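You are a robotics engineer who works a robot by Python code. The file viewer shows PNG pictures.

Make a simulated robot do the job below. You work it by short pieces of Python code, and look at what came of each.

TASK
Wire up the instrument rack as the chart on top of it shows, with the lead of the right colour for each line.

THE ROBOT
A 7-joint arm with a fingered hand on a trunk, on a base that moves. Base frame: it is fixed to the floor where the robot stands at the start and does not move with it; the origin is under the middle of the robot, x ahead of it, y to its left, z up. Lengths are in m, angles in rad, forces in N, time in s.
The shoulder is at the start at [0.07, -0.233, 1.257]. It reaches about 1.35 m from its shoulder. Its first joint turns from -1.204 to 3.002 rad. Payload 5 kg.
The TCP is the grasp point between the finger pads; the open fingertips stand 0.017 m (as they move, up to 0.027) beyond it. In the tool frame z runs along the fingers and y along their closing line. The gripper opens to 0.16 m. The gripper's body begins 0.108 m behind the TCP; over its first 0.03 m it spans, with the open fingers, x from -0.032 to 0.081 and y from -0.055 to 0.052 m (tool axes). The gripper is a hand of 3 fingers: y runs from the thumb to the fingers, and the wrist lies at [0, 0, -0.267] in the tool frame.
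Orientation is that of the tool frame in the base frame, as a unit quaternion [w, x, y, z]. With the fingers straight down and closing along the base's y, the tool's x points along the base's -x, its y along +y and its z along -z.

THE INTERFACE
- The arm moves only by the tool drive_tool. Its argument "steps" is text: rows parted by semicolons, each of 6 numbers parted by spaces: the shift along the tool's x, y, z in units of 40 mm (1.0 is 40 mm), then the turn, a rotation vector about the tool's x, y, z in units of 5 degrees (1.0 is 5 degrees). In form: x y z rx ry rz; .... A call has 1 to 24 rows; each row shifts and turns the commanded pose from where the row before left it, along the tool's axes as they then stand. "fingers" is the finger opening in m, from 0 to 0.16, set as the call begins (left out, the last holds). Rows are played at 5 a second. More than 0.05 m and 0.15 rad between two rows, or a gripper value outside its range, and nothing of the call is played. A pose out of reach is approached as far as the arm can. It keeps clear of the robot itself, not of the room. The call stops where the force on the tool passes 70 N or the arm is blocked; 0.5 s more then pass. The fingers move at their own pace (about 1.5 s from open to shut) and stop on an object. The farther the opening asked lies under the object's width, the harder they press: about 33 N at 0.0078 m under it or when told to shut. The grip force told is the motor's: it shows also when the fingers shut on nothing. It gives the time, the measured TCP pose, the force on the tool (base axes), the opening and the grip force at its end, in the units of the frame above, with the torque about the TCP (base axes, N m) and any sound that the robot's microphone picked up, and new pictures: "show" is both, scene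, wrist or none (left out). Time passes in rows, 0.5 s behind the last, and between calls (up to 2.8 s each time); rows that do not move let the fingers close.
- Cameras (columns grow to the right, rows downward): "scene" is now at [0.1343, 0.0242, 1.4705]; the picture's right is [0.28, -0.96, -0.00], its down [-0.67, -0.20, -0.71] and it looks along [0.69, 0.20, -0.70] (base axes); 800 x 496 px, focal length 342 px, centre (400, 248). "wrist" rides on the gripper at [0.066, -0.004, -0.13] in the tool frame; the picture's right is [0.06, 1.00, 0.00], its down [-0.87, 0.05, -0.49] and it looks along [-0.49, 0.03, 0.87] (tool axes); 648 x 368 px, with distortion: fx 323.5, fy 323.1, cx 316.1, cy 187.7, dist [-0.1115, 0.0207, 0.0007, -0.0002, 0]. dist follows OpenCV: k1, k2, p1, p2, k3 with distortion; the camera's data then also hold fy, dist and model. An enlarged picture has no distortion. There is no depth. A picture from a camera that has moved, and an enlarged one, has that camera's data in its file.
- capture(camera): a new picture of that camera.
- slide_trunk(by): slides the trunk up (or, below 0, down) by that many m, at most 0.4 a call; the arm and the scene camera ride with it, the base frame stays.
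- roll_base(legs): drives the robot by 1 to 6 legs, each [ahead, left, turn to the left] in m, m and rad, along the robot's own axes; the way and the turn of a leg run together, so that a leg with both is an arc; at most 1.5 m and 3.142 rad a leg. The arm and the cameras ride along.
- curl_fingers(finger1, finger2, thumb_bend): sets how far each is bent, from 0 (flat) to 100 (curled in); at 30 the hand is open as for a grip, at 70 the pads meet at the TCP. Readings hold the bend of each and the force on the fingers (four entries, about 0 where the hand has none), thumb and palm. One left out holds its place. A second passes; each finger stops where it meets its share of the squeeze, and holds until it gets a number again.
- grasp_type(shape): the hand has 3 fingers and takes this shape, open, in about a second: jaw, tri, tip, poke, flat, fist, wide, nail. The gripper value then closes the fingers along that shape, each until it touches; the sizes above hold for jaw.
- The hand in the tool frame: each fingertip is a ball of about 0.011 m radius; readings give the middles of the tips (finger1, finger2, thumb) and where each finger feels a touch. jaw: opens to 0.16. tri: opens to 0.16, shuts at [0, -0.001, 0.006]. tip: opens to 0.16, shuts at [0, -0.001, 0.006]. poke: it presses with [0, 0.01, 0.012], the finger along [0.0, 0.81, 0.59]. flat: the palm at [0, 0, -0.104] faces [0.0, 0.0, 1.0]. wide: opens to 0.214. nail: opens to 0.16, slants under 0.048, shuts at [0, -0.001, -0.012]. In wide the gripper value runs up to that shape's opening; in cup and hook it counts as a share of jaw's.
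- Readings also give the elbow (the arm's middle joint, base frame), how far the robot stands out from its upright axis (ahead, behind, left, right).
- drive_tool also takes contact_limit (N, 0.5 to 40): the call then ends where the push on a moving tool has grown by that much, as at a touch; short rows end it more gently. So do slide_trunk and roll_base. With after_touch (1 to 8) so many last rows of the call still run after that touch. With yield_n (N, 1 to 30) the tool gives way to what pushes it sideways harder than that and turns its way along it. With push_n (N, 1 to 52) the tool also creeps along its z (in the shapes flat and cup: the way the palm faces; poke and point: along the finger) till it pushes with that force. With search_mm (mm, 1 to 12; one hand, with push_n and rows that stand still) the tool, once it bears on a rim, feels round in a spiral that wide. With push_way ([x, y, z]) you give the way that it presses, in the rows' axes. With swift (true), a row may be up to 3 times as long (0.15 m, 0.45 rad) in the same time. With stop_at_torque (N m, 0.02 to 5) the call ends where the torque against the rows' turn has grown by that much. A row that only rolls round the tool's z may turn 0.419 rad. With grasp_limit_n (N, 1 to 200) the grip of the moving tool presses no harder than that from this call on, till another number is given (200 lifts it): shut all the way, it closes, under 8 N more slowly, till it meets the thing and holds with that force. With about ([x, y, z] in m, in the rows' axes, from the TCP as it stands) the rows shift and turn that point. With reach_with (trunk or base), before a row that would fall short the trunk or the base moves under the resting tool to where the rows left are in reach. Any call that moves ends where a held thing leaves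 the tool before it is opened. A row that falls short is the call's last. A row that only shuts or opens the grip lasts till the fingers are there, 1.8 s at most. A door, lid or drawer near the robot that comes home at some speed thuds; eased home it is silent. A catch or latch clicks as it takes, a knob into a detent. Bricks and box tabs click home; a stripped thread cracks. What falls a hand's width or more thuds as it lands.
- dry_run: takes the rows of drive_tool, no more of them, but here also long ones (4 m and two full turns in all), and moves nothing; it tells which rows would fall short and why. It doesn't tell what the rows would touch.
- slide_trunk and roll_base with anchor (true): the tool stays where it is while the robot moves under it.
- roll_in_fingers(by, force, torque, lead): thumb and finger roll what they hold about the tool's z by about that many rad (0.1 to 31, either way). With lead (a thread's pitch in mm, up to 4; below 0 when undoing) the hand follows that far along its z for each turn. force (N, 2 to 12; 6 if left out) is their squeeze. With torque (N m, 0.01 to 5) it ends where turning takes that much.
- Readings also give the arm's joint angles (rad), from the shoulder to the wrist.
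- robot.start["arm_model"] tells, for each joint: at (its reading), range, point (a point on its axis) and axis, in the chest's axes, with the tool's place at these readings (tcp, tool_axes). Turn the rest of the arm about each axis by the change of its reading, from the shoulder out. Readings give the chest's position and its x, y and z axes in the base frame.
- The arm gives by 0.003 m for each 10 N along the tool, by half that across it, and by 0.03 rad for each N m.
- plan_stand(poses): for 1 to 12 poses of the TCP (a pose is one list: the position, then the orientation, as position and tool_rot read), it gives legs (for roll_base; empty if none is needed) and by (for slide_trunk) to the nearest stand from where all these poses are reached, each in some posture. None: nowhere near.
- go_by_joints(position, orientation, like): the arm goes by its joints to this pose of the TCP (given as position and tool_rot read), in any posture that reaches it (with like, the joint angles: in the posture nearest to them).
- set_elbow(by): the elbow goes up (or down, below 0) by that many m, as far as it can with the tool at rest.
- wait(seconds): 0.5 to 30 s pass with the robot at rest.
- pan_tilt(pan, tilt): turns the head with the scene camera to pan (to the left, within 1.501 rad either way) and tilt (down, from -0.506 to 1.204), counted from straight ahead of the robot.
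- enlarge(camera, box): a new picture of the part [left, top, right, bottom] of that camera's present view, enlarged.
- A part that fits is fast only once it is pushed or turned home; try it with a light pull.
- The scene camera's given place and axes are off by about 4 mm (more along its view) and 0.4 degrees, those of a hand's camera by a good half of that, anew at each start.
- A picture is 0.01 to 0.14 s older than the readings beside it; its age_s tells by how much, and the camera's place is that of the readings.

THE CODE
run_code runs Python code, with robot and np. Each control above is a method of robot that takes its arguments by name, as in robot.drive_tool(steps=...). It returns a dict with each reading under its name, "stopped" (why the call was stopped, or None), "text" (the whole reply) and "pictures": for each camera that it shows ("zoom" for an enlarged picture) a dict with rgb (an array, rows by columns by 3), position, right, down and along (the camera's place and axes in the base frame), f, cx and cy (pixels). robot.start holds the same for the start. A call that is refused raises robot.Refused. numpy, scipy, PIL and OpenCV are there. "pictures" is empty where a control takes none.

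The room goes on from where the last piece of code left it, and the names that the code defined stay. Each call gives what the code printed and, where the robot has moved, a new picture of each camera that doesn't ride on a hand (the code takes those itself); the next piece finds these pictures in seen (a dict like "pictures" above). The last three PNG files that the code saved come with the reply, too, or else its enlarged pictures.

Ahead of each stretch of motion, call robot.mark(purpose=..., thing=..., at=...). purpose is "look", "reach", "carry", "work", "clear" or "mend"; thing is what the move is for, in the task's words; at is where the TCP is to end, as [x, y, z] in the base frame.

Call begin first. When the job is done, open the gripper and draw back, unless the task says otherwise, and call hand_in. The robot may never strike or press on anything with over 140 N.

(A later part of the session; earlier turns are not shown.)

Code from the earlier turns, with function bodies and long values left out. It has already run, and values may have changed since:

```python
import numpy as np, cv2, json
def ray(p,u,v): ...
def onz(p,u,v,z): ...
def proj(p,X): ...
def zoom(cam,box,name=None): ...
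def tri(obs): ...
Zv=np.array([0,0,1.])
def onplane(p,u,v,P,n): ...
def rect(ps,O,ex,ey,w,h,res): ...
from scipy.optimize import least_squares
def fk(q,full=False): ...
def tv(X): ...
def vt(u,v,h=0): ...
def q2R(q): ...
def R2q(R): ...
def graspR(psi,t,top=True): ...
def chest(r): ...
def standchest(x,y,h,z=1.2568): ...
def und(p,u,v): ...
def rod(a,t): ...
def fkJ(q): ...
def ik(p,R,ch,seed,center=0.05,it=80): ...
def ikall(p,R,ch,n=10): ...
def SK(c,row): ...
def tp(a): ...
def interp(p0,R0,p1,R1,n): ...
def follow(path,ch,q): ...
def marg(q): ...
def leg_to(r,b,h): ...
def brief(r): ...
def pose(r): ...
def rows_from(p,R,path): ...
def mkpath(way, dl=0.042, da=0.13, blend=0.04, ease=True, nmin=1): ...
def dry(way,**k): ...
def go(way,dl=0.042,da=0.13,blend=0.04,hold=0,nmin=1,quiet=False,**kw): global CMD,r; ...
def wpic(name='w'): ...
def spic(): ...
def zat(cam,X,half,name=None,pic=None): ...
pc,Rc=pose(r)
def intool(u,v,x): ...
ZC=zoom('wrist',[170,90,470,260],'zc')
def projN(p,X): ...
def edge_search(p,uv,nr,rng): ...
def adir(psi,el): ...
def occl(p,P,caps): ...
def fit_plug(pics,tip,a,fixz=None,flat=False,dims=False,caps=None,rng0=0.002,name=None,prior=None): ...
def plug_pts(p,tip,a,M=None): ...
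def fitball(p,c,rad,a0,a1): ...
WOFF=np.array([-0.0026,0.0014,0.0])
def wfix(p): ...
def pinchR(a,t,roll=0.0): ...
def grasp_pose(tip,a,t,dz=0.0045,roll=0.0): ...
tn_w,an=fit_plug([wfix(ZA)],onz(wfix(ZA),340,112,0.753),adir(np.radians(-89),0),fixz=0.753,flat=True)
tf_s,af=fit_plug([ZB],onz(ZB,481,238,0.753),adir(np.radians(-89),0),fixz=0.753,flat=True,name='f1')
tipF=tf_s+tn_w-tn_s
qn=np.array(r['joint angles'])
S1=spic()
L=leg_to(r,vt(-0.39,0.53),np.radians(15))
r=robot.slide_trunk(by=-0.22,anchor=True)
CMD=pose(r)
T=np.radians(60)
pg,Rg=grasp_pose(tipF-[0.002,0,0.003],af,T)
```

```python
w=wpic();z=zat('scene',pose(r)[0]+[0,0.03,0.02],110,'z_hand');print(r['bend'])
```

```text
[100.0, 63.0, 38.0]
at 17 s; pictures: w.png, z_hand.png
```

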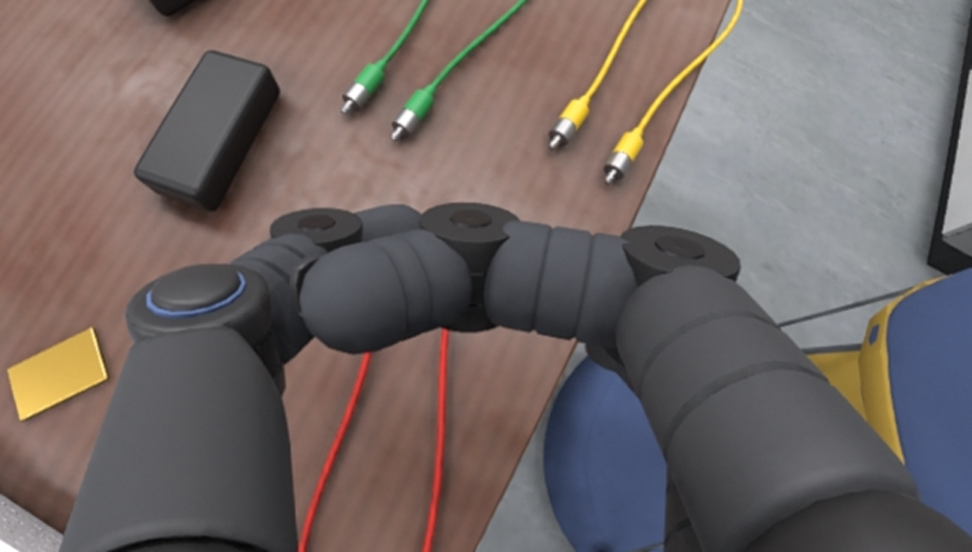

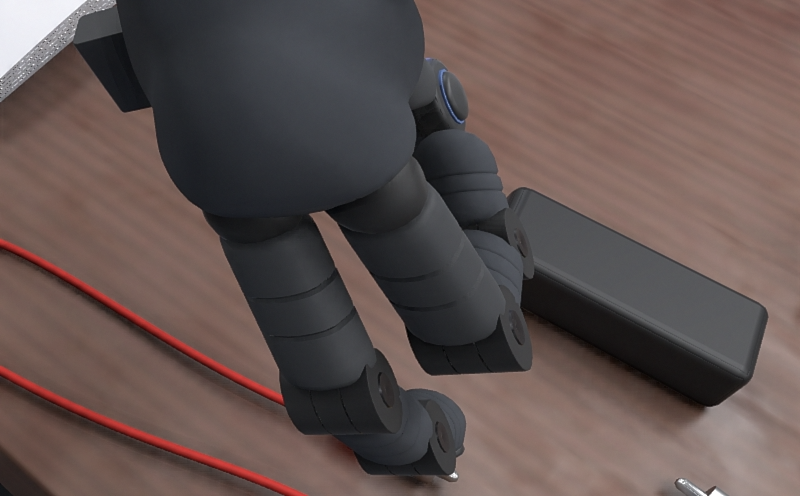

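```python
robot.mark(purpose='reach',thing='red lead',at=list(map(float,pg)))
go([(pg+0.05*Zv,Rg)],fingers=0.019,nmin=8)
def wz(X,half=54,name=None):
    w=wfix(robot.capture(camera='wrist')['pictures']['wrist'])
    return wfix(zat('wrist',X,half,name,pic=w))
w=wpic();Z1=wz(tipF-af*0.02,60,'za');z=zat('scene',pose(r)[0]+[0,0.02,-0.01],100,'z_hand');print(r['bend'])
```

```text
{'time': 20.0, 'stopped': None, 'position': [0.7349, 0.4384, 0.8118], 'tool_rot': [0.421, 0.734, -0.46, 0.269], 'contact_force': [0.6, 0.3, 0.0], 'wrist_torque': [-0.03, -0.02, -0.02], 'width': 0.0179, 'finger_force': 0.1, 'fingertips': [[0.0149, 0.0188, 0.0058], [-0.015, 0.0182, 0.0064], [0.0003, -0.0208, 0.0052]], 'finger forces': [0.0, 0.0, 0.0, 0.0, 0.1, 0.0], 'joint angles': [2.344, -0.178, -2.512, 2.278, -1.274, 0.728, -0.07], 'robot x, y, heading': [0.2161, 0.5492, 0.269], 'trunk travel left (down, up)': [-0.427, 0.513]}
EXTRA {"joints allow a turn about the tool's z of": [2.967, -2.793]}
err mm [ 0.3772 -0.7044 -1.5468] deg [ 0.0524 -0.1314 -0.0487]
[66.0, 66.0, 65.0]
at 20 s; pictures: scene, w.png, za.png, z_hand.png
```

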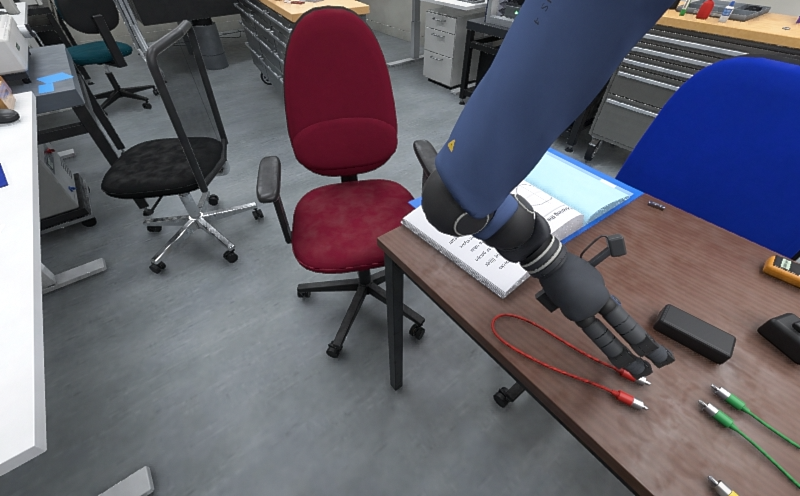

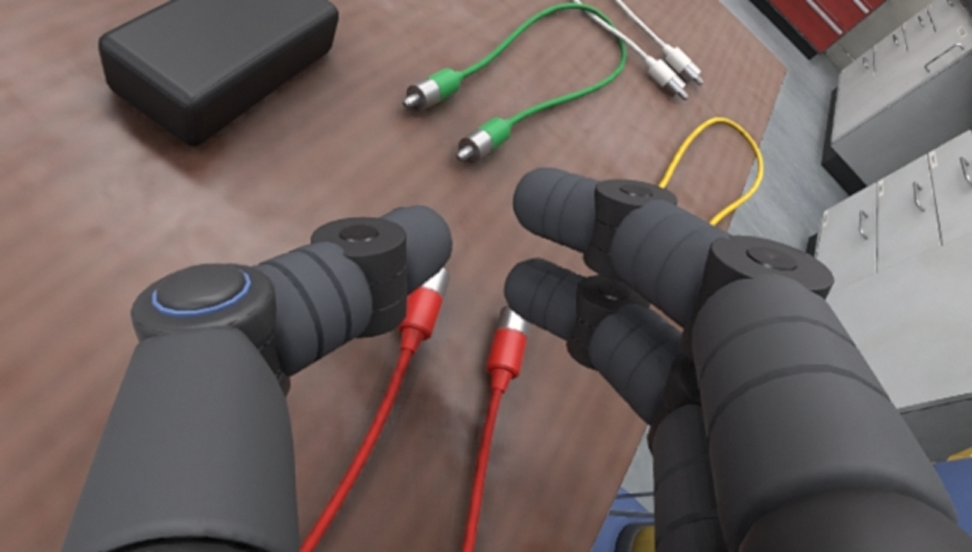

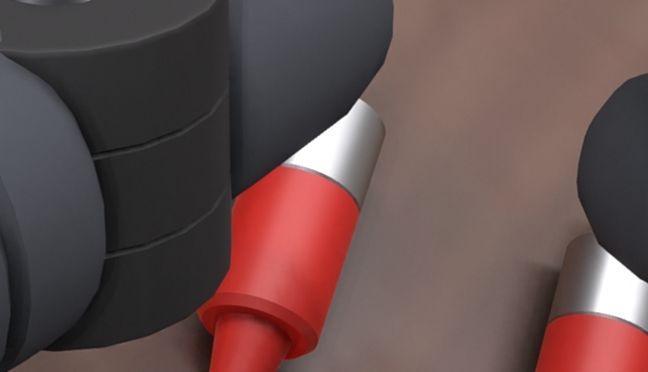

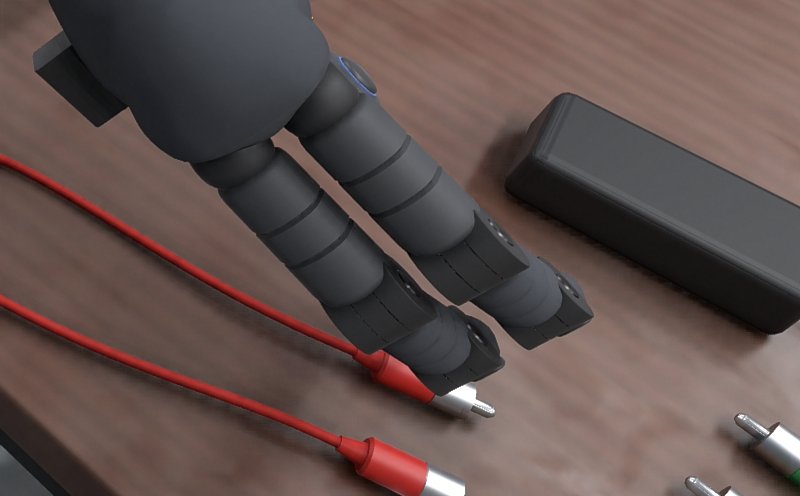

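```python
def handcaps(r,m=0.0015):
    p,R=pose(r);f1,f2,tb=[np.array(x) for x in r['fingertips']];C=[]
    for f in (f1,f2):
        D=f+[0,0.020,-0.017];Mj=np.array([f[0],0.5*f[1]+0.047,-0.053]);B=np.array([f[0],0.03,-0.11])
        C+=[(f,D,0.0112+m),(D,Mj,0.0135+m),(Mj,B,0.016+m)]
    D=tb+[0,-0.011,-0.021];Mj=np.array([0,0.5*tb[1]-0.044,-0.058]);B=np.array([0,-0.03,-0.11])
    C+=[(tb,D,0.0122+m),(D+[.006,0,0],D-[.006,0,0],0.0135+m),(D,Mj,0.0135+m),(Mj,B,0.018+m)]
    return [(p+R@a,p+R@b,c) for a,b,c in C]
Z1=wz(tipF-af*0.02+[-0.02,0,0],80,'za')
caps=handcaps(r)
for z0 in (0.753,0.747):
    t0_=onz(Z1,*proj(Z1,tipF),z0)
    tA,aA=fit_plug([Z1],t0_,af,flat=True,caps=caps,rng0=0.004,name='f1')
    t0_=onz(Z1,*proj(Z1,tn_w),z0)
    tB,aB=fit_plug([Z1],t0_,af,flat=True,caps=caps,rng0=0.004,name='f2')
print(tipF,tn_w,tA-tB)
```

```text
plug tip [0.7351 0.4036 0.7485] psi -89.3 el -0.0 n 19 med res px 0.05 
plug tip [0.695  0.4061 0.7522] psi -89.6 el -0.0 n 31 med res px 0.19 
plug tip [0.7352 0.4039 0.749 ] psi -89.3 el -0.0 n 19 med res px 0.05 
plug tip [0.6949 0.406  0.7521] psi -89.6 el -0.0 n 31 med res px 0.18 
[0.7335 0.4043 0.753 ] [0.6921 0.4048 0.753 ] [ 0.0403 -0.0021 -0.0031]
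at 20 s; pictures: za.png, f1.png, f2.png
```

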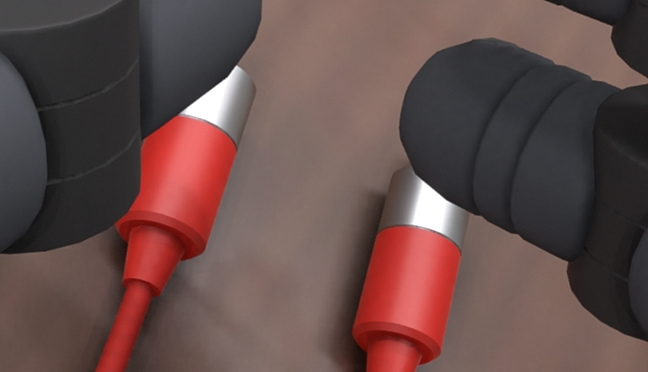

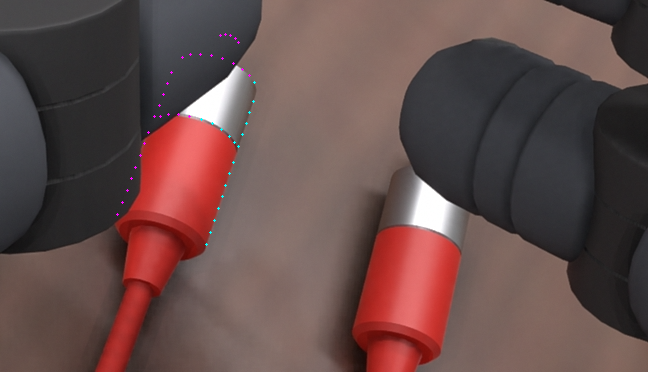

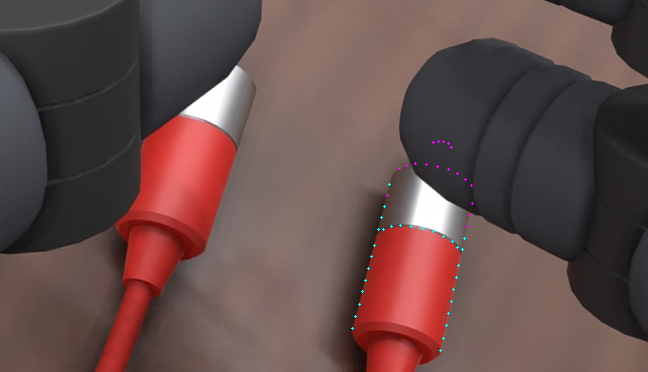

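```python
tA,aA=fit_plug([Z1],onz(Z1,*proj(Z1,tA),0.752),af,flat=True,fixz=0.752,caps=handcaps(r,0),rng0=0.002)
ROLL=np.radians(4)
pg,Rg=grasp_pose(tA,aA,T,dz=0.0035,roll=ROLL)
pg=pg+Rg@np.array([0,0.0005,0])
off=CMD[0]-pose(r)[0];print(off,pg)
go([(pg+0.014*Zv+off*[1,1,0],Rg)],dl=0.02,quiet=True)
go([(pg+off*[1,1,0],Rg)],dl=0.003,contact_limit=4)
print(r['text'])
w=wpic();Z2=wz(tA-aA*0.02,70,'za');z=zat('scene',pose(r)[0]+[0,0.02,0.0],80,'z_hand')
```

```text
plug tip [0.7359 0.4058 0.752 ] psi -89.1 el -0.0 n 22 med res px 0.26 
[-0.0004  0.0007  0.0015] [0.7377 0.4404 0.7647]
{'time': 22.7, 'stopped': None, 'position': [0.7375, 0.4408, 0.763], 'tool_rot': [0.405, 0.726, -0.47, 0.297], 'contact_force': [-0.7, 0.2, 0.1], 'wrist_torque': [-0.01, -0.01, -0.01], 'width': 0.0183, 'finger_force': 0.1, 'fingertips': [[0.015, 0.0196, 0.0059], [-0.0156, 0.0199, 0.0062], [0.0003, -0.0208, 0.0052]], 'finger forces': [0.0, 0.1, 0.0, 0.1, 0.0, 0.0], 'joint angles': [2.246, -0.213, -2.534, 2.262, -1.262, 0.644, 0.058], 'robot x, y, heading': [0.2161, 0.5492, 0.269], 'trunk travel left (down, up)': [-0.427, 0.513]}
EXTRA {"joints allow a turn about the tool's z of": [2.967, -2.967]}
err mm [ 0.1885 -0.3413 -1.7107] deg [-0.2045 -0.0602  0.1384]
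time: 22.7
position: [0.7375, 0.4408, 0.763]
tool_rot: [0.405, 0.726, -0.47, 0.297]
contact_force: [-0.7, 0.2, 0.1]
wrist_torque: [-0.01, -0.01, -0.01]
width: 0.0183
finger_force: 0.1
shape: tip
bend: [65.0, 65.0, 66.0]
finger forces: [0.0, 0.1, 0.0, 0.1, 0.0, 0.0]
fingertips: [[0.015, 0.0196, 0.0059], [-0.0156, 0.0199, 0.0062], [0.0003, -0.0208, 0.0052]]
joint angles: [2.246, -0.213, -2.534, 2.262, -1.262, 0.644, 0.058]
elbow: [0.7396, 0.5938, 1.3528]
joints allow a turn about the tool's z of: [2.967, -2.967]
trunk travel left (down, up): [-0.427, 0.513]
robot x, y, heading: [0.2161, 0.5492, 0.269]
stands out: [0.612, 0.28, 0.28, 0.317]
chest position: [0.2229, 0.5492, 1.0357]
chest axes: [[0.9649, 0.2627, -0.0039], [-0.2627, 0.9649, 0.0012], [0.0041, -0.0002, 1.0]]
head pan, tilt: [0.284, 0.771]
at 23 s; pictures: scene, w.png, za.png, z_hand.png
```

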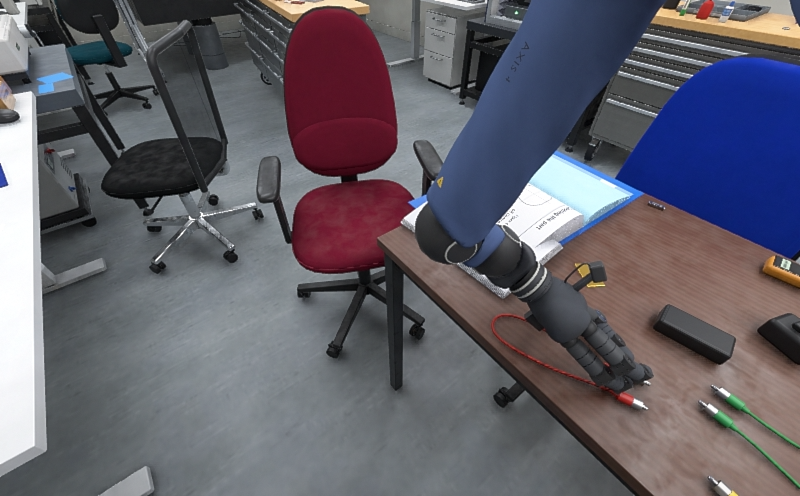

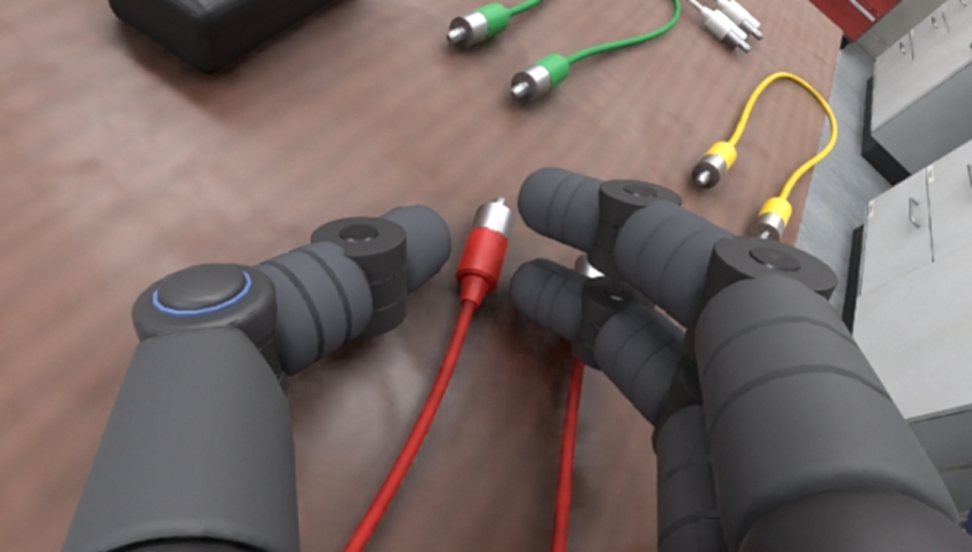

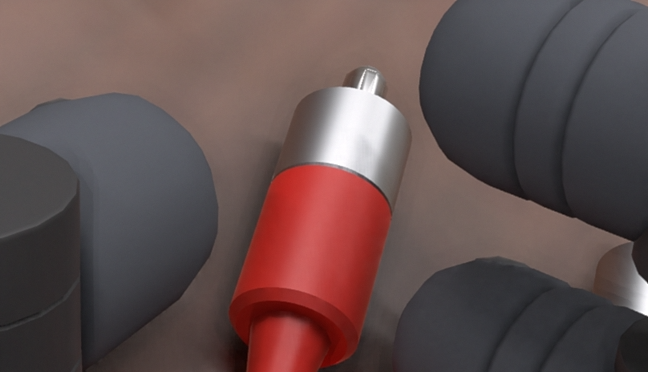

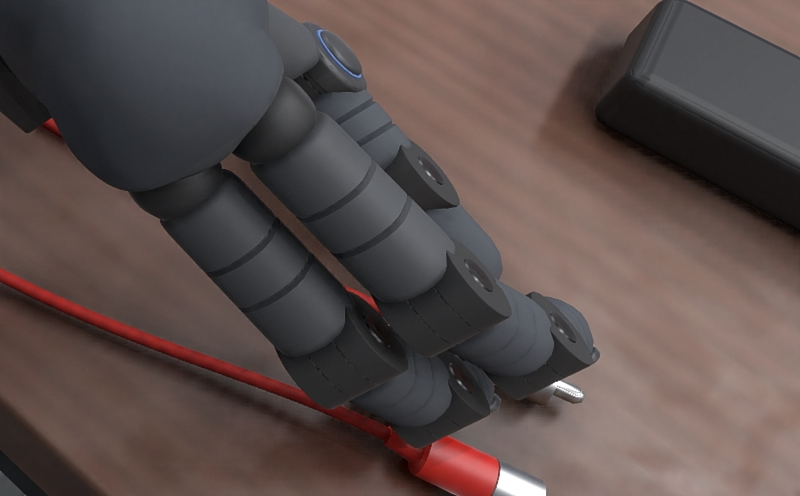

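```python
def pframe(t=None,roll=0):
    # plug frame (forward,right,up) in tool axes
    R=pinchR([1,0,0],T if t is None else t,roll);return R.T@np.array([1,0,0.]),R.T@np.array([0,-1,0.]),R.T@Zv
def report(tip,a,r):
    p,R=pose(r);rt=np.cross(a,Zv);rt/=np.linalg.norm(rt);up=np.cross(rt,a)
    for n,f in zip(('f1','f2','th'),r['fingertips']):
        d=p+R@np.array(f)-tip;print(n,'s %.1f right %.1f up %.1f'%(-d@a*1000,d@rt*1000,d@up*1000),end=' | ')
    print()
tA2,aA2=fit_plug([Z2],onz(Z2,370,67,0.752),aA,caps=handcaps(r,0),rng0=0.002,name='f1');report(tA2,aA2,r)
tA3,aA3=fit_plug([Z2,Z1],tA2,aA,flat=True,caps=None,rng0=0.001,dims=True);report(tA3,aA3,r)
go([(CMD[0]-0.008*Zv,Rg)],dl=0.0015,contact_limit=4)
Z3=wz(tA-aA*0.02,70,'za')
p_,R_=pose(r)
tA4,aA4=fit_plug([Z3],tA2,aA,caps=handcaps(r,0),rng0=0.003,name='f2');report(tA4,aA4,r)
```

```text
plug tip [0.7346 0.4062 0.7501] psi -89.5 el -1.6 n 46 med res px 0.33 
f1 s 19.3 right 9.0 up 27.7 | f2 s 31.9 right 20.8 up 2.4 | th s 34.7 right -22.8 up 3.2 | 
code20:12: RuntimeWarning: invalid value encountered in arccos
  ph=np.arccos(r/D)
plug tip [0.7341 0.4029 0.748 ] psi -89.3 el -0.0 n 73 med res px 0.53 {'R': np.float64(0.007101660656264483), 'rp': np.float64(0.0012978283438387335), 's1': np.float64(0.00968221398092044), 's2': np.float64(0.02128368937856038), 's3': 0.039, 's4': 0.047}
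f1 s 21.7 right 8.4 up 30.3 | f2 s 35.1 right 20.2 up 5.4 | th s 37.7 right -23.4 up 6.3 | 
{'time': 24.0, 'stopped': "stopped in row 4: the force on the tool changed by as much as was asked; the commanded pose now lies on the row's line, as far along as the tool got", 'position': [0.7381, 0.4414, 0.7621], 'tool_rot': [0.405, 0.726, -0.471, 0.296], 'contact_force': [-0.1, -0.4, 1.5], 'wrist_torque': [-0.02, -0.09, -0.02], 'width': 0.0196, 'finger_force': 0.2, 'fingertips': [[0.015, 0.0196, 0.0059], [-0.0156, 0.0199, 0.0062], [0.0003, -0.0208, 0.0052]], 'finger forces': [0.0, 0.0, 0.0, 0.0, 1.8, 0.0], 'joint angles': [2.244, -0.213, -2.534, 2.26, -1.262, 0.642, 0.059], 'robot x, y, heading': [0.2162, 0.5492, 0.269], 'trunk travel left (down, up)': [-0.427, 0.513]}
EXTRA {'touch': [None, None, [-0.007, -0.0244, 0.0189]], "joints allow a turn about the tool's z of": [2.967, -2.967], 'stopped in row 4': "the force on the tool changed by as much as was asked; the commanded pose now lies on the row's line, as far along as the tool got"}
err mm [0.7885 0.2587 5.3893] deg [-0.1167 -0.0233  0.0088]
plug tip [0.735  0.4062 0.7496] psi -89.5 el -1.6 n 47 med res px 0.29 
f1 s 19.8 right 8.8 up 27.2 | f2 s 32.5 right 20.6 up 2.0 | th s 35.2 right -23.0 up 2.7 |
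at 24 s; pictures: scene, f1.png, za.png, f2.png
```

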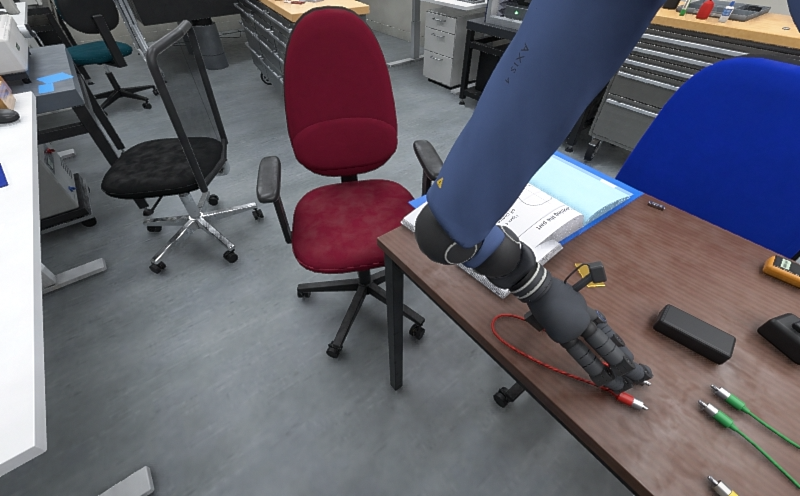

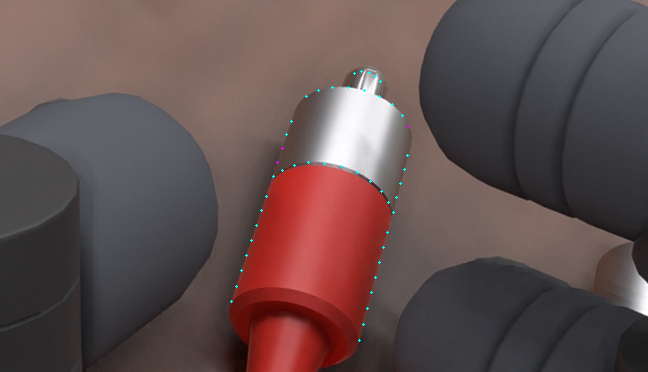

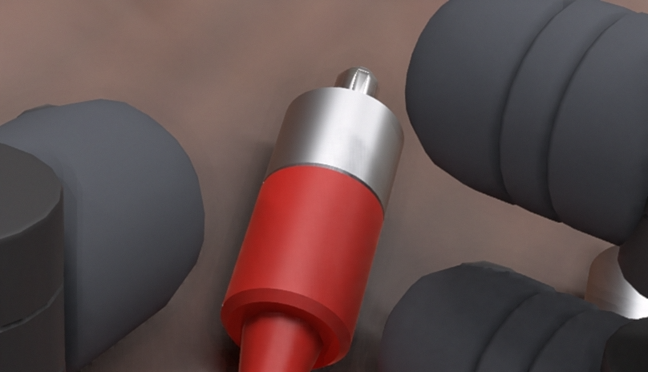

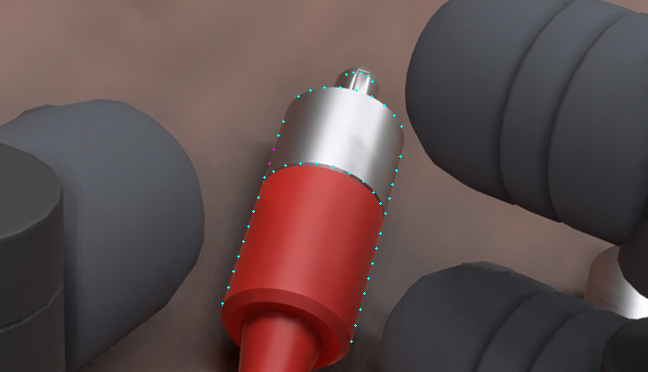

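```python
p_,R_=pose(r);ZTAB=(p_+R_@np.array(r['touch'][2]))[2];print('table',ZTAB)
raw=zoom('wrist',[230,100,420,215])
obs=[(ZC,pc+Rc@np.array(f),np.array(c)) for f,c in zip([[0.015,0.0247,0.0058],[-0.015,0.0246,0.0058],[0,-0.0265,0.005]],[(448.98,103.9),(427.8,225.9),(204.6,157.9)])]
w0=wfix(raw);im=raw['rgb'].copy()
for ft,(a0,a1) in zip([[0.015,0.0196,0.0058],[-0.015,0.0196,0.0058],[0,-0.0208,0.005]],[(125,280),(125,280),(-90,40)]):
    X=p_+R_@np.array(ft);dd=((X-w0['position'])@w0['along'])
    x,q=fitball(raw,proj(w0,X),0.011*raw['f']/dd,a0,a1);obs.append((raw,X,x[:2]));print(x,x[2]*dd/raw['f'])
def f(o):
    out=[]
    for p,X,c in obs:
        q=dict(p);q['position']=p['position']+o[0]*p['right']+o[1]*p['down']+o[2]*p['along'];out+=list((proj(q,X)-c)*0.16/p['f']*1000)
    return out
s=least_squares(f,[0,0,0]);print(s.x,np.round(s.fun,2))
def shift(p,d):
    q=dict(p);q['position']=p['position']+d[0]*p['right']+d[1]*p['down']+d[2]*p['along'];return q
for dz in (0.003,0.0045,0.006):
    s2=least_squares(lambda o:f([o[0],o[1],dz]),[0,0]);d=np.r_[s2.x,dz];print(d)
    for Zq in (Z1,Z3):
        q=shift(Zq,d-WOFF);t_,a_=fit_plug([q],onz(q,*proj(Zq,tA4 if Zq is Z3 else tA),ZTAB+0.007),aA,flat=True,fixz=ZTAB+0.007,dims=(Zq is Z3),rng0=0.001,caps=handcaps(r,0) if Zq is Z3 else None);report(t_,a_,r)
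```

```text
table 0.7394898228788336
[461.2302 114.3649  74.9063] 0.010490341471509021
[435.0127 301.7877  66.6897] 0.010290501446141482
[166.0085 202.8344  81.1951] 0.011800844599780083
[-0.0023  0.001   0.0035] [-0.25  0.15 -0.21  0.27  0.04 -0.28  0.33  0.03  0.01  0.3   0.06 -0.43]
[-0.0023  0.001   0.003 ]
plug tip [0.7344 0.4018 0.7465] psi -89.1 el 0.0 n 29 med res px 0.39 
f1 s 23.5 right 8.0 up 30.9 | f2 s 37.0 right 19.7 up 6.0 | th s 39.4 right -23.9 up 6.9 | 
plug tip [0.7341 0.4018 0.7465] psi -89.3 el -0.0 n 47 med res px 0.32 {'R': np.float64(0.007085765186997759), 'rp': np.float64(0.0010328102345120548), 's1': np.float64(0.009824692608163637), 's2': np.float64(0.02141190822140409), 's3': 0.039, 's4': 0.047}
f1 s 23.4 right 7.8 up 30.9 | f2 s 36.8 right 19.6 up 6.0 | th s 39.4 right -24.0 up 6.8 | 
[-0.0022  0.0009  0.0045]
plug tip [0.7343 0.4015 0.7465] psi -89.1 el -0.0 n 28 med res px 0.28 
f1 s 23.8 right 7.9 up 30.9 | f2 s 37.2 right 19.6 up 6.0 | th s 39.6 right -24.0 up 6.8 | 
plug tip [0.7341 0.4019 0.7465] psi -89.2 el -0.0 n 47 med res px 0.25 {'R': np.float64(0.007019325386828129), 'rp': np.float64(0.0005951395724733093), 's1': np.float64(0.00982842475230372), 's2': np.float64(0.02129960300862379), 's3': 0.039, 's4': 0.047}
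f1 s 23.4 right 7.8 up 30.9 | f2 s 36.8 right 19.5 up 6.0 | th s 39.3 right -24.1 up 6.8 | 
[-0.0021  0.0008  0.006 ]
plug tip [0.7342 0.4013 0.7465] psi -88.9 el -0.0 n 27 med res px 0.44 
f1 s 24.0 right 7.7 up 30.9 | f2 s 37.5 right 19.4 up 6.0 | th s 39.8 right -24.2 up 6.9 | 
plug tip [0.734  0.4019 0.7465] psi -89.3 el -0.0 n 47 med res px 0.32 {'R': np.float64(0.006954035639939673), 'rp': np.float64(0.00047919932921302926), 's1': np.float64(0.009890898638182613), 's2': np.float64(0.021240787625217642), 's3': 0.039, 's4': 0.047}
f1 s 23.3 right 7.7 up 30.9 | f2 s 36.7 right 19.5 up 6.0 | th s 39.3 right -24.1 up 6.8 |
at 24 s; pictures: 078_zoom.png
```

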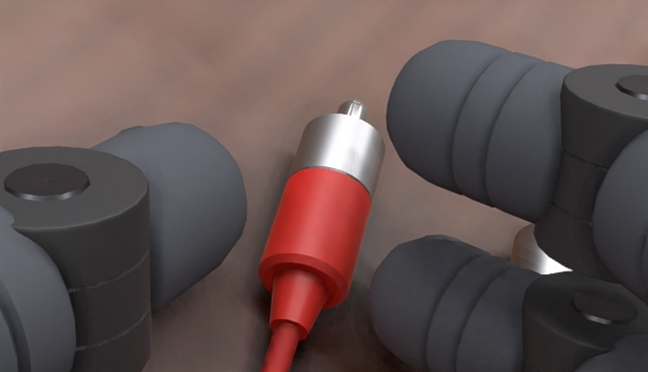

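```python
WOFF=np.array([-0.0022,0.0009,0.0045]);ZP=ZTAB+0.007
Z3=wz(tA-aA*0.02,70)
tA,aA=fit_plug([Z3],onz(Z3,*proj(Z3,[0.7341,0.4027,ZP]),ZP),aA,flat=True,fixz=ZP,rng0=0.001,caps=handcaps(r,0),name='f1');report(tA,aA,r)
rt=np.cross(aA,Zv)
p_,R_=pose(r)
tgt=p_+aA*0.0042+rt*0.0018
go([(tgt+0.0015*Zv,Rg)],fingers=0.012,nmin=3,quiet=True);report(tA,aA,r)
go([(CMD[0]-0.006*Zv,Rg)],dl=0.0015,contact_limit=4);report(tA,aA,r)
Z3=wz(tA-aA*0.02,70,'za')
```

```text
plug tip [0.7341 0.403  0.7465] psi -89.1 el -0.0 n 48 med res px 0.28 
f1 s 22.3 right 7.8 up 30.9 | f2 s 35.7 right 19.5 up 6.0 | th s 38.2 right -24.1 up 6.8 | 
f1 s 18.8 right 3.4 up 30.7 | f2 s 32.7 right 16.6 up 7.7 | th s 33.5 right -16.0 up 10.8 | 
{'time': 25.6, 'stopped': 'stopped in row 1: the held thing left the tool; the commanded pose is now the measured one', 'position': [0.7362, 0.4358, 0.7639], 'tool_rot': [0.405, 0.726, -0.47, 0.297], 'contact_force': [0.0, 0.1, -0.5], 'wrist_torque': [-0.03, -0.01, -0.02], 'width': 0.0117, 'finger_force': 0.0, 'fingertips': [[0.0157, 0.0159, 0.0063], [-0.0155, 0.0157, 0.005], [-0.0005, -0.018, 0.0042]], 'finger forces': [0.0, 0.1, 0.1, 0.1, 0.1, 0.0], 'joint angles': [2.248, -0.204, -2.534, 2.271, -1.262, 0.639, 0.061], 'robot x, y, heading': [0.2162, 0.5492, 0.269], 'trunk travel left (down, up)': [-0.427, 0.513]}
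EXTRA {"joints allow a turn about the tool's z of": [2.967, -2.967], 'stopped in row 1': 'the held thing left the tool; the commanded pose is now the measured one'}
err mm [-0.1669 -1.3719  6.3005] deg [-0.2045 -0.0602  0.1384]
f1 s 16.9 right 6.0 up 31.9 | f2 s 32.0 right 17.6 up 7.2 | th s 33.2 right -19.2 up 9.3 |
at 26 s; pictures: scene, f1.png, za.png
```

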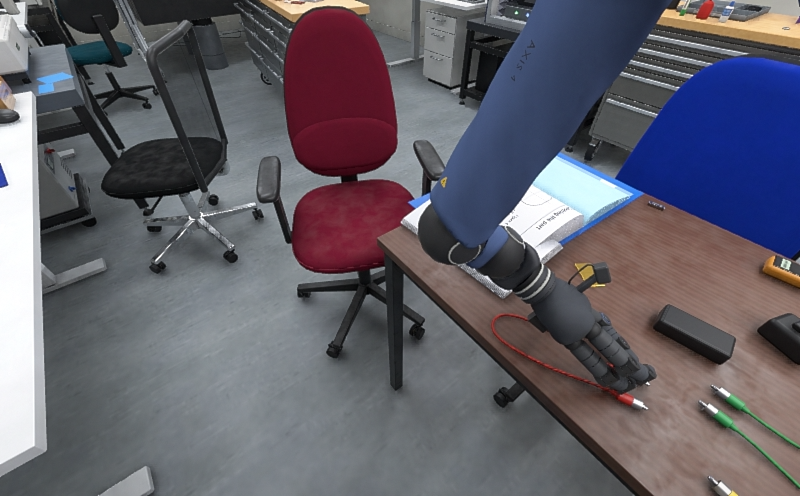

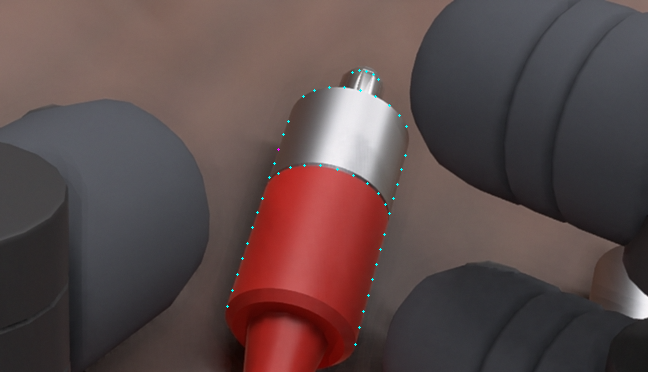

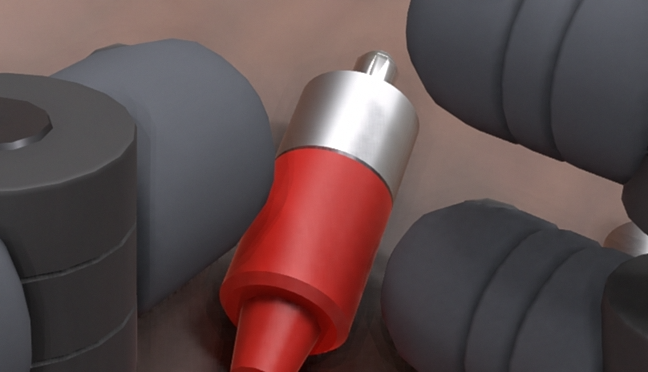

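```python
tA,aA=fit_plug([Z3],tA,aA,flat=True,fixz=ZP,rng0=0.002,caps=handcaps(r,0));report(tA,aA,r)
go([(CMD[0]-0.0075*Zv-aA*0.001,Rg)],dl=0.0015,contact_limit=4);report(tA,aA,r)
```

```text
plug tip [0.7323 0.4025 0.7465] psi -92.4 el -0.0 n 40 med res px 0.55 
f1 s 17.1 right 5.2 up 32.0 | f2 s 31.5 right 17.6 up 7.2 | th s 34.9 right -19.1 up 9.4 | 
{'time': 27.2, 'stopped': "stopped in row 5: the force on the tool changed by as much as was asked; the commanded pose now lies on the row's line, as far along as the tool got", 'position': [0.7356, 0.4352, 0.7631], 'tool_rot': [0.405, 0.726, -0.47, 0.297], 'contact_force': [0.4, 0.3, 2.0], 'wrist_torque': [0.02, 0.01, -0.01], 'width': 0.0121, 'finger_force': 0.0, 'fingertips': [[0.0157, 0.0159, 0.0063], [-0.0146, 0.0175, 0.0061], [-0.0005, -0.018, 0.0042]], 'finger forces': [0.1, 1.4, 0.0, 0.0, 0.1, 0.0], 'joint angles': [2.243, -0.206, -2.536, 2.269, -1.262, 0.635, 0.063], 'robot x, y, heading': [0.2162, 0.5492, 0.269], 'trunk travel left (down, up)': [-0.427, 0.513]}
EXTRA {'touch': [None, [-0.0218, 0.0147, 0.0178], None], "joints allow a turn about the tool's z of": [2.967, -2.967], 'stopped in row 5': "the force on the tool changed by as much as was asked; the commanded pose now lies on the row's line, as far along as the tool got"}
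err mm [-0.6418 -1.5991  6.6997] deg [-0.2045 -0.0602  0.1384]
f1 s 16.5 right 5.8 up 31.2 | f2 s 29.1 right 19.4 up 7.2 | th s 34.3 right -18.5 up 8.6 |
at 27 s; pictures: scene
```

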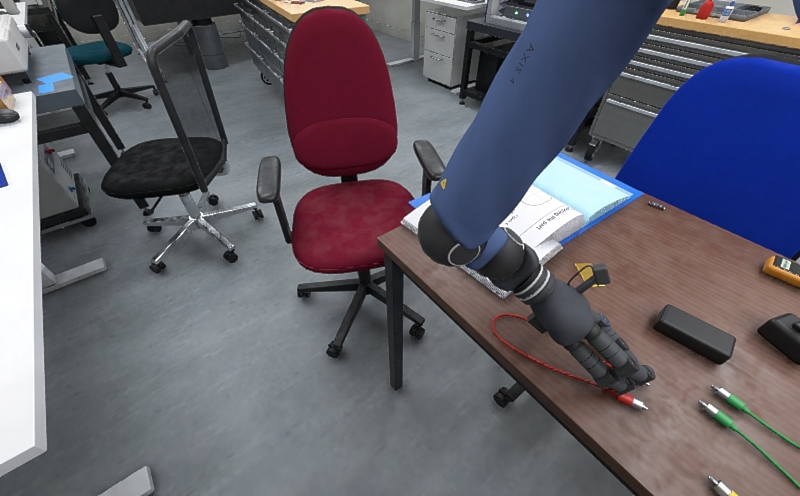

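```python
go([(CMD[0]-0.0015*Zv-aA*0.001,Rg)],fingers=0.0,hold=4,grasp_limit_n=20);print(r['bend'])
Z3=wz(tA-aA*0.02,70,'za')
tA,aA=fit_plug([Z3],tA,aA,rng0=0.002,caps=handcaps(r,0),name='f1');report(tA,aA,r)
```

```text
{'time': 28.5, 'stopped': None, 'position': [0.7369, 0.4368, 0.7628], 'tool_rot': [0.406, 0.728, -0.469, 0.292], 'contact_force': [-3.4, -2.1, 9.6], 'wrist_torque': [-0.11, 0.19, -0.02], 'width': 0.0003, 'finger_force': 19.8, 'fingertips': [[0.015, 0.0061, 0.0045], [-0.0148, 0.0148, 0.0069], [0.0003, -0.0043, 0.0015]], 'finger forces': [0.1, 13.9, 0.0, 0.0, 12.7, 0.1], 'joint angles': [2.244, -0.202, -2.534, 2.267, -1.262, 0.639, 0.054], 'robot x, y, heading': [0.2161, 0.5492, 0.269], 'trunk travel left (down, up)': [-0.427, 0.513]}
EXTRA {'mean force': [-0.48, -0.9, 9.34], 'touch': [None, [-0.0183, 0.0112, 0.0143], [-0.0012, 0.0, 0.0053]], "joints allow a turn about the tool's z of": [2.967, -2.967]}
err mm [1.2582 0.6009 1.1997] deg [0.041  0.5239 0.0641]
[72.0, 67.0, 71.0]
numpy/_core/fromnumeric.py:3860: RuntimeWarning: Mean of empty slice.
  return _methods._mean(a, axis=axis, dtype=dtype,
numpy/_core/_methods.py:144: RuntimeWarning: invalid value encountered in scalar divide
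  ret = ret.dtype.type(ret / rcount)
plug tip [0.7323 0.4025 0.7465] psi -92.4 el -0.0 n 0 med res px nan 
f1 s 22.5 right -4.1 up 28.1 | f2 s 30.9 right 15.8 up 5.6 | th s 34.2 right -7.3 up 14.5 |
at 29 s; pictures: scene, za.png, f1.png
```

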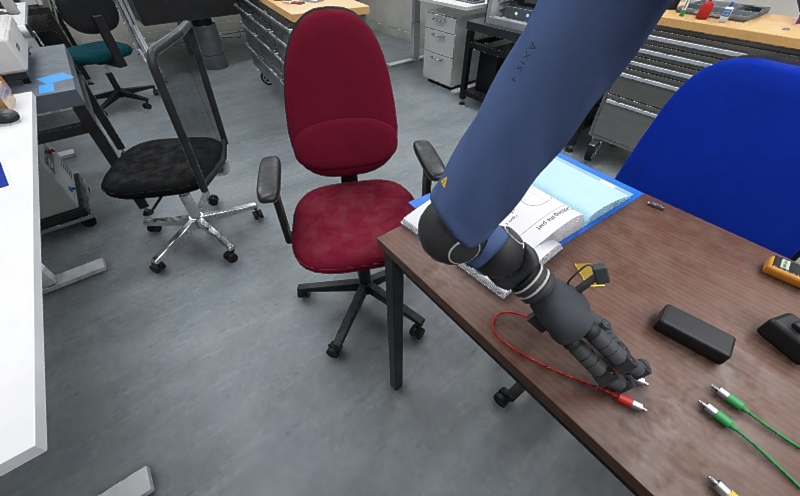

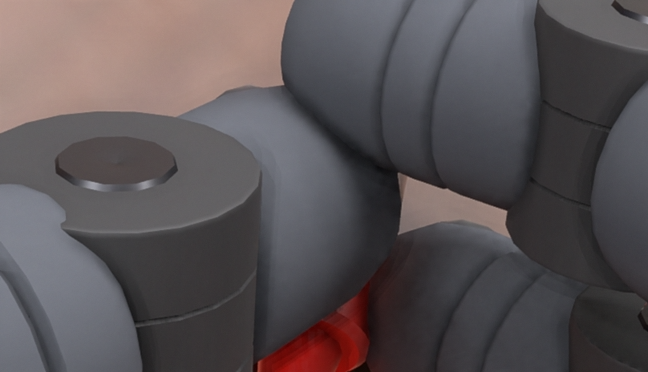

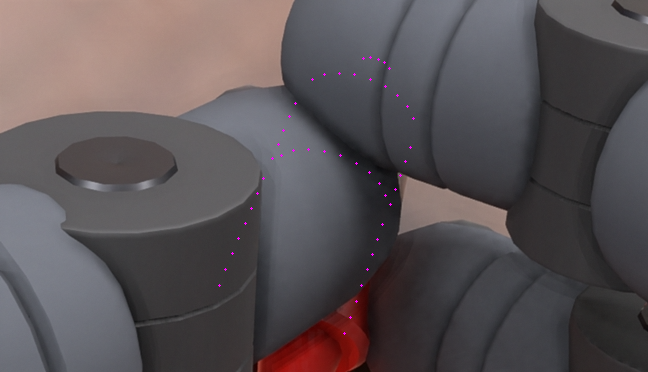

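```python
robot.mark(purpose='mend',thing='red lead',at=list(map(float,CMD[0]+0.06*Zv)))
go([(CMD[0]+0.001*Zv,Rg)],fingers=0.02,nmin=2,quiet=True)
go([(CMD[0]+0.06*Zv,Rg)],dl=0.025,quiet=True)
r=robot.grasp_type(shape='nail');brief(r)
r=robot.drive_tool(steps='0 0 0 0 0 0',fingers=0.02);brief(r);print(r['bend'])
w=wpic();Zn=wz(pose(r)[0],95,'za');z=zat('scene',pose(r)[0]+[0,0.01,0.0],70,'z_hand')
```

```text
{'time': 34.0, 'stopped': None, 'position': [0.7369, 0.4369, 0.8206], 'tool_rot': [0.404, 0.728, -0.471, 0.294], 'contact_force': [1.1, -0.7, -0.2], 'wrist_torque': [0.03, -0.04, 0.0], 'width': 0.1582, 'finger_force': 0.0, 'fingertips': [[0.0155, 0.0877, 0.0069], [-0.0142, 0.0896, 0.0063], [0.0005, -0.0904, 0.0056]], 'finger forces': [0.0, 0.0, 0.0, 0.0, 0.1, 0.0], 'joint angles': [2.361, -0.176, -2.496, 2.299, -1.29, 0.703, -0.017], 'robot x, y, heading': [0.2161, 0.5492, 0.269], 'trunk travel left (down, up)': [-0.427, 0.513]}
{'time': 37.2, 'stopped': None, 'position': [0.737, 0.4369, 0.8205], 'tool_rot': [0.404, 0.728, -0.471, 0.294], 'contact_force': [0.1, 1.5, 0.4], 'wrist_torque': [-0.04, -0.06, 0.01], 'width': 0.0195, 'finger_force': 0.0, 'fingertips': [[0.0149, 0.0197, -0.0123], [-0.0147, 0.0213, -0.0119], [0.0002, -0.0218, -0.0139]], 'finger forces': [0.1, 0.0, 0.1, 0.0, 0.0, 0.1], 'joint angles': [2.361, -0.176, -2.496, 2.299, -1.29, 0.703, -0.017], 'robot x, y, heading': [0.2162, 0.5492, 0.269], 'trunk travel left (down, up)': [-0.427, 0.513]}
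EXTRA {'mean force': [0.04, 0.0, -0.07], "joints allow a turn about the tool's z of": [2.967, -2.967]}
[71.0, 71.0, 56.0]
at 37 s; pictures: scene, w.png, za.png, z_hand.png
```

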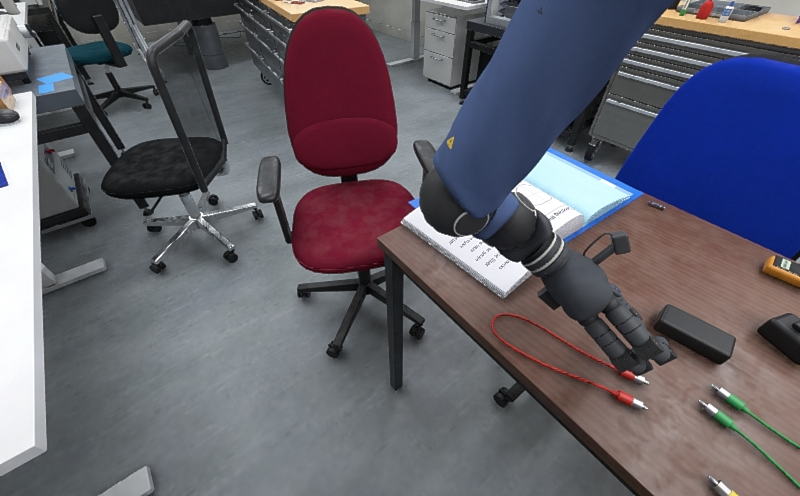

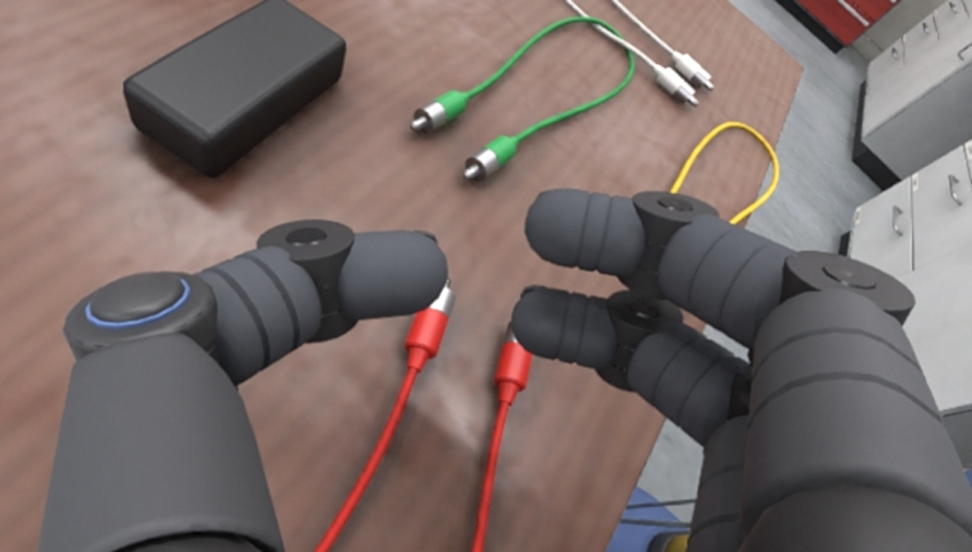

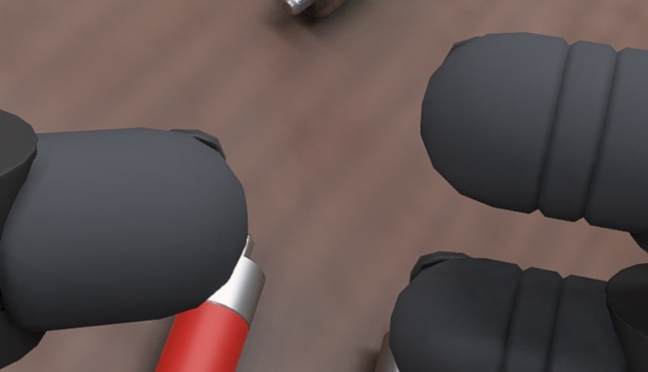

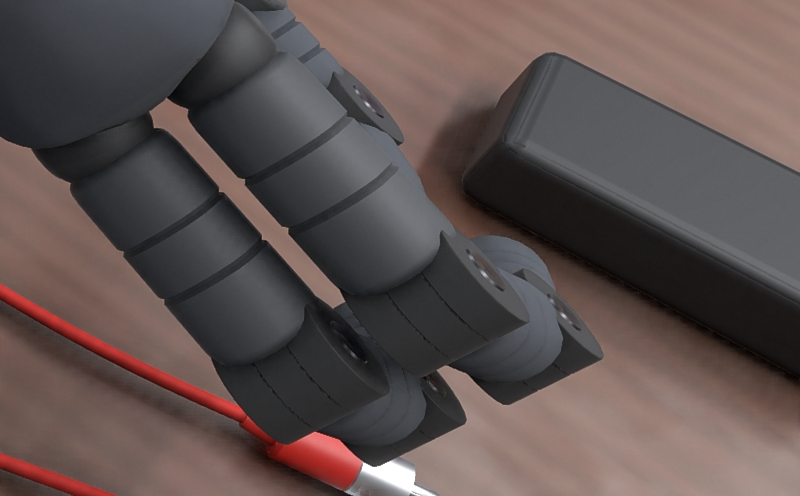

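```python
CMD=pose(r)
Zq=wz([0.695,0.425,ZP],80)
tN,aN=fit_plug([Zq],np.array([0.6935,0.403,ZP]),adir(np.radians(-89.5),0),flat=True,fixz=ZP,rng0=0.003,caps=handcaps(r,0),name='f1')
def vertR(a): 
    x=np.array([a[0],a[1],0]);x/=np.linalg.norm(x);z=-Zv;return np.column_stack([x,np.cross(z,x),z])
SN=0.024
Rv=vertR(aN);cN=tN-aN*SN
p1=cN+Rv[:,1]*0.024;p1[2]=ZTAB+0.019+0.04
d=dry([(p1,Rv),(p1-0.04*Zv,Rv),(np.r_[cN[:2],ZTAB],Rv)])
o=follow(mkpath([CMD,(p1,Rv),(np.r_[cN[:2],ZTAB],Rv)]),chest(r),np.array(r['joint angles']));print(o[-1],marg(o[-1][0]))
```

```text
plug tip [0.6929 0.4006 0.7465] psi -89.1 el -0.0 n 24 med res px 0.28 
11 rows; dry: would fall short: row 6, 7, 8, 9 (row 6: joint 3, 4 at its end (1 is at the shoulder); short by 0.003 m and 0.035 rad; the last pose is in reach with the trunk moved by 0.2 m; with reach_with the robot looks for a place from which the rows are in reach)
fingertips at the last pose, as now bent (base frame): [[0.672, 0.409, 0.752], [0.672, 0.439, 0.752], [0.714, 0.425, 0.754]]
(array([ 2.4512,  0.6578, -2.5656,  2.5133, -0.8472,  0.2188,  0.2397]), np.float64(0.0381113027196885)) 0.0
at 37 s; pictures: scene, f1.png
```

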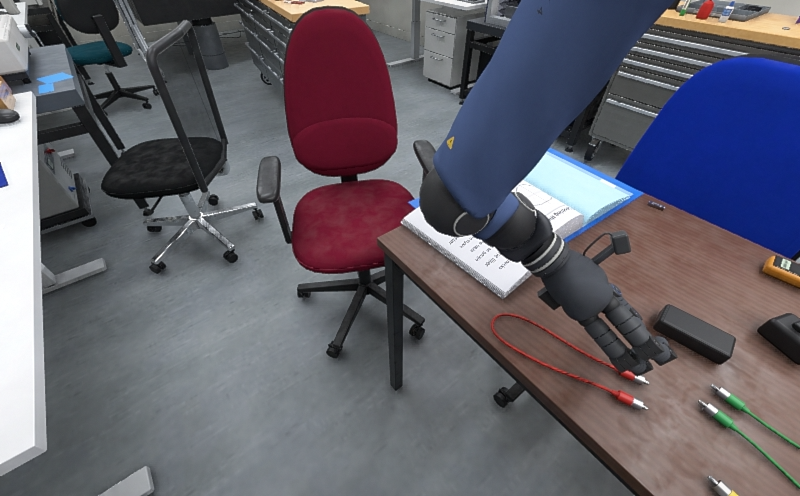

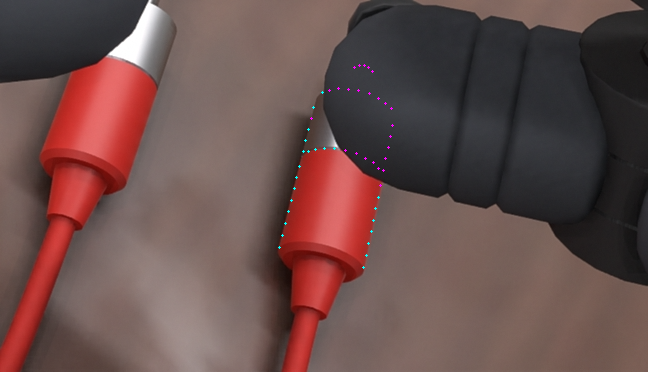

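```python
ch0=chest(r);qn=np.array(r['joint angles'])
for dz in (0.15,0.22,0.3,0.38):
    q=qn.copy();es=[]
    for k in np.linspace(0,dz,6)[1:]:
        q,e=ik(*CMD,(ch0[0]+[0,0,k],ch0[1]),q,center=0.02,it=25);es.append(e)
    ch=(ch0[0]+[0,0,dz],ch0[1])
    o=follow(mkpath([CMD,(p1,Rv),(np.r_[cN[:2],ZTAB],Rv)]),ch,q)
    print(dz,'hold',round(max(es),4),round(marg(q),3),'grasp',round(max(e for _,e in o),4),round(marg(o[-1][0]),3),o[-1][0])
```

```text
0.15 hold 0.0 0.044 grasp 0.0327 0.0 [ 2.069   0.6564 -2.5656  2.5133 -0.8434 -0.2336  0.241 ]
0.22 hold 0.0 0.01 grasp 0.0102 0.061 [ 1.6599  0.8427 -2.2003  2.4526 -1.1456 -0.3832  0.1872]
0.3 hold 0.003 0.0 grasp 0.0 0.176 [ 1.3703  0.8846 -2.0317  2.3371 -1.19   -0.5114  0.0625]
0.38 hold 0.0199 0.0 grasp 0.0009 0.308 [ 1.1739  0.8848 -1.9556  2.2055 -1.1249 -0.6036 -0.0886]
at 37 s; pictures: none, as the robot has not moved
```

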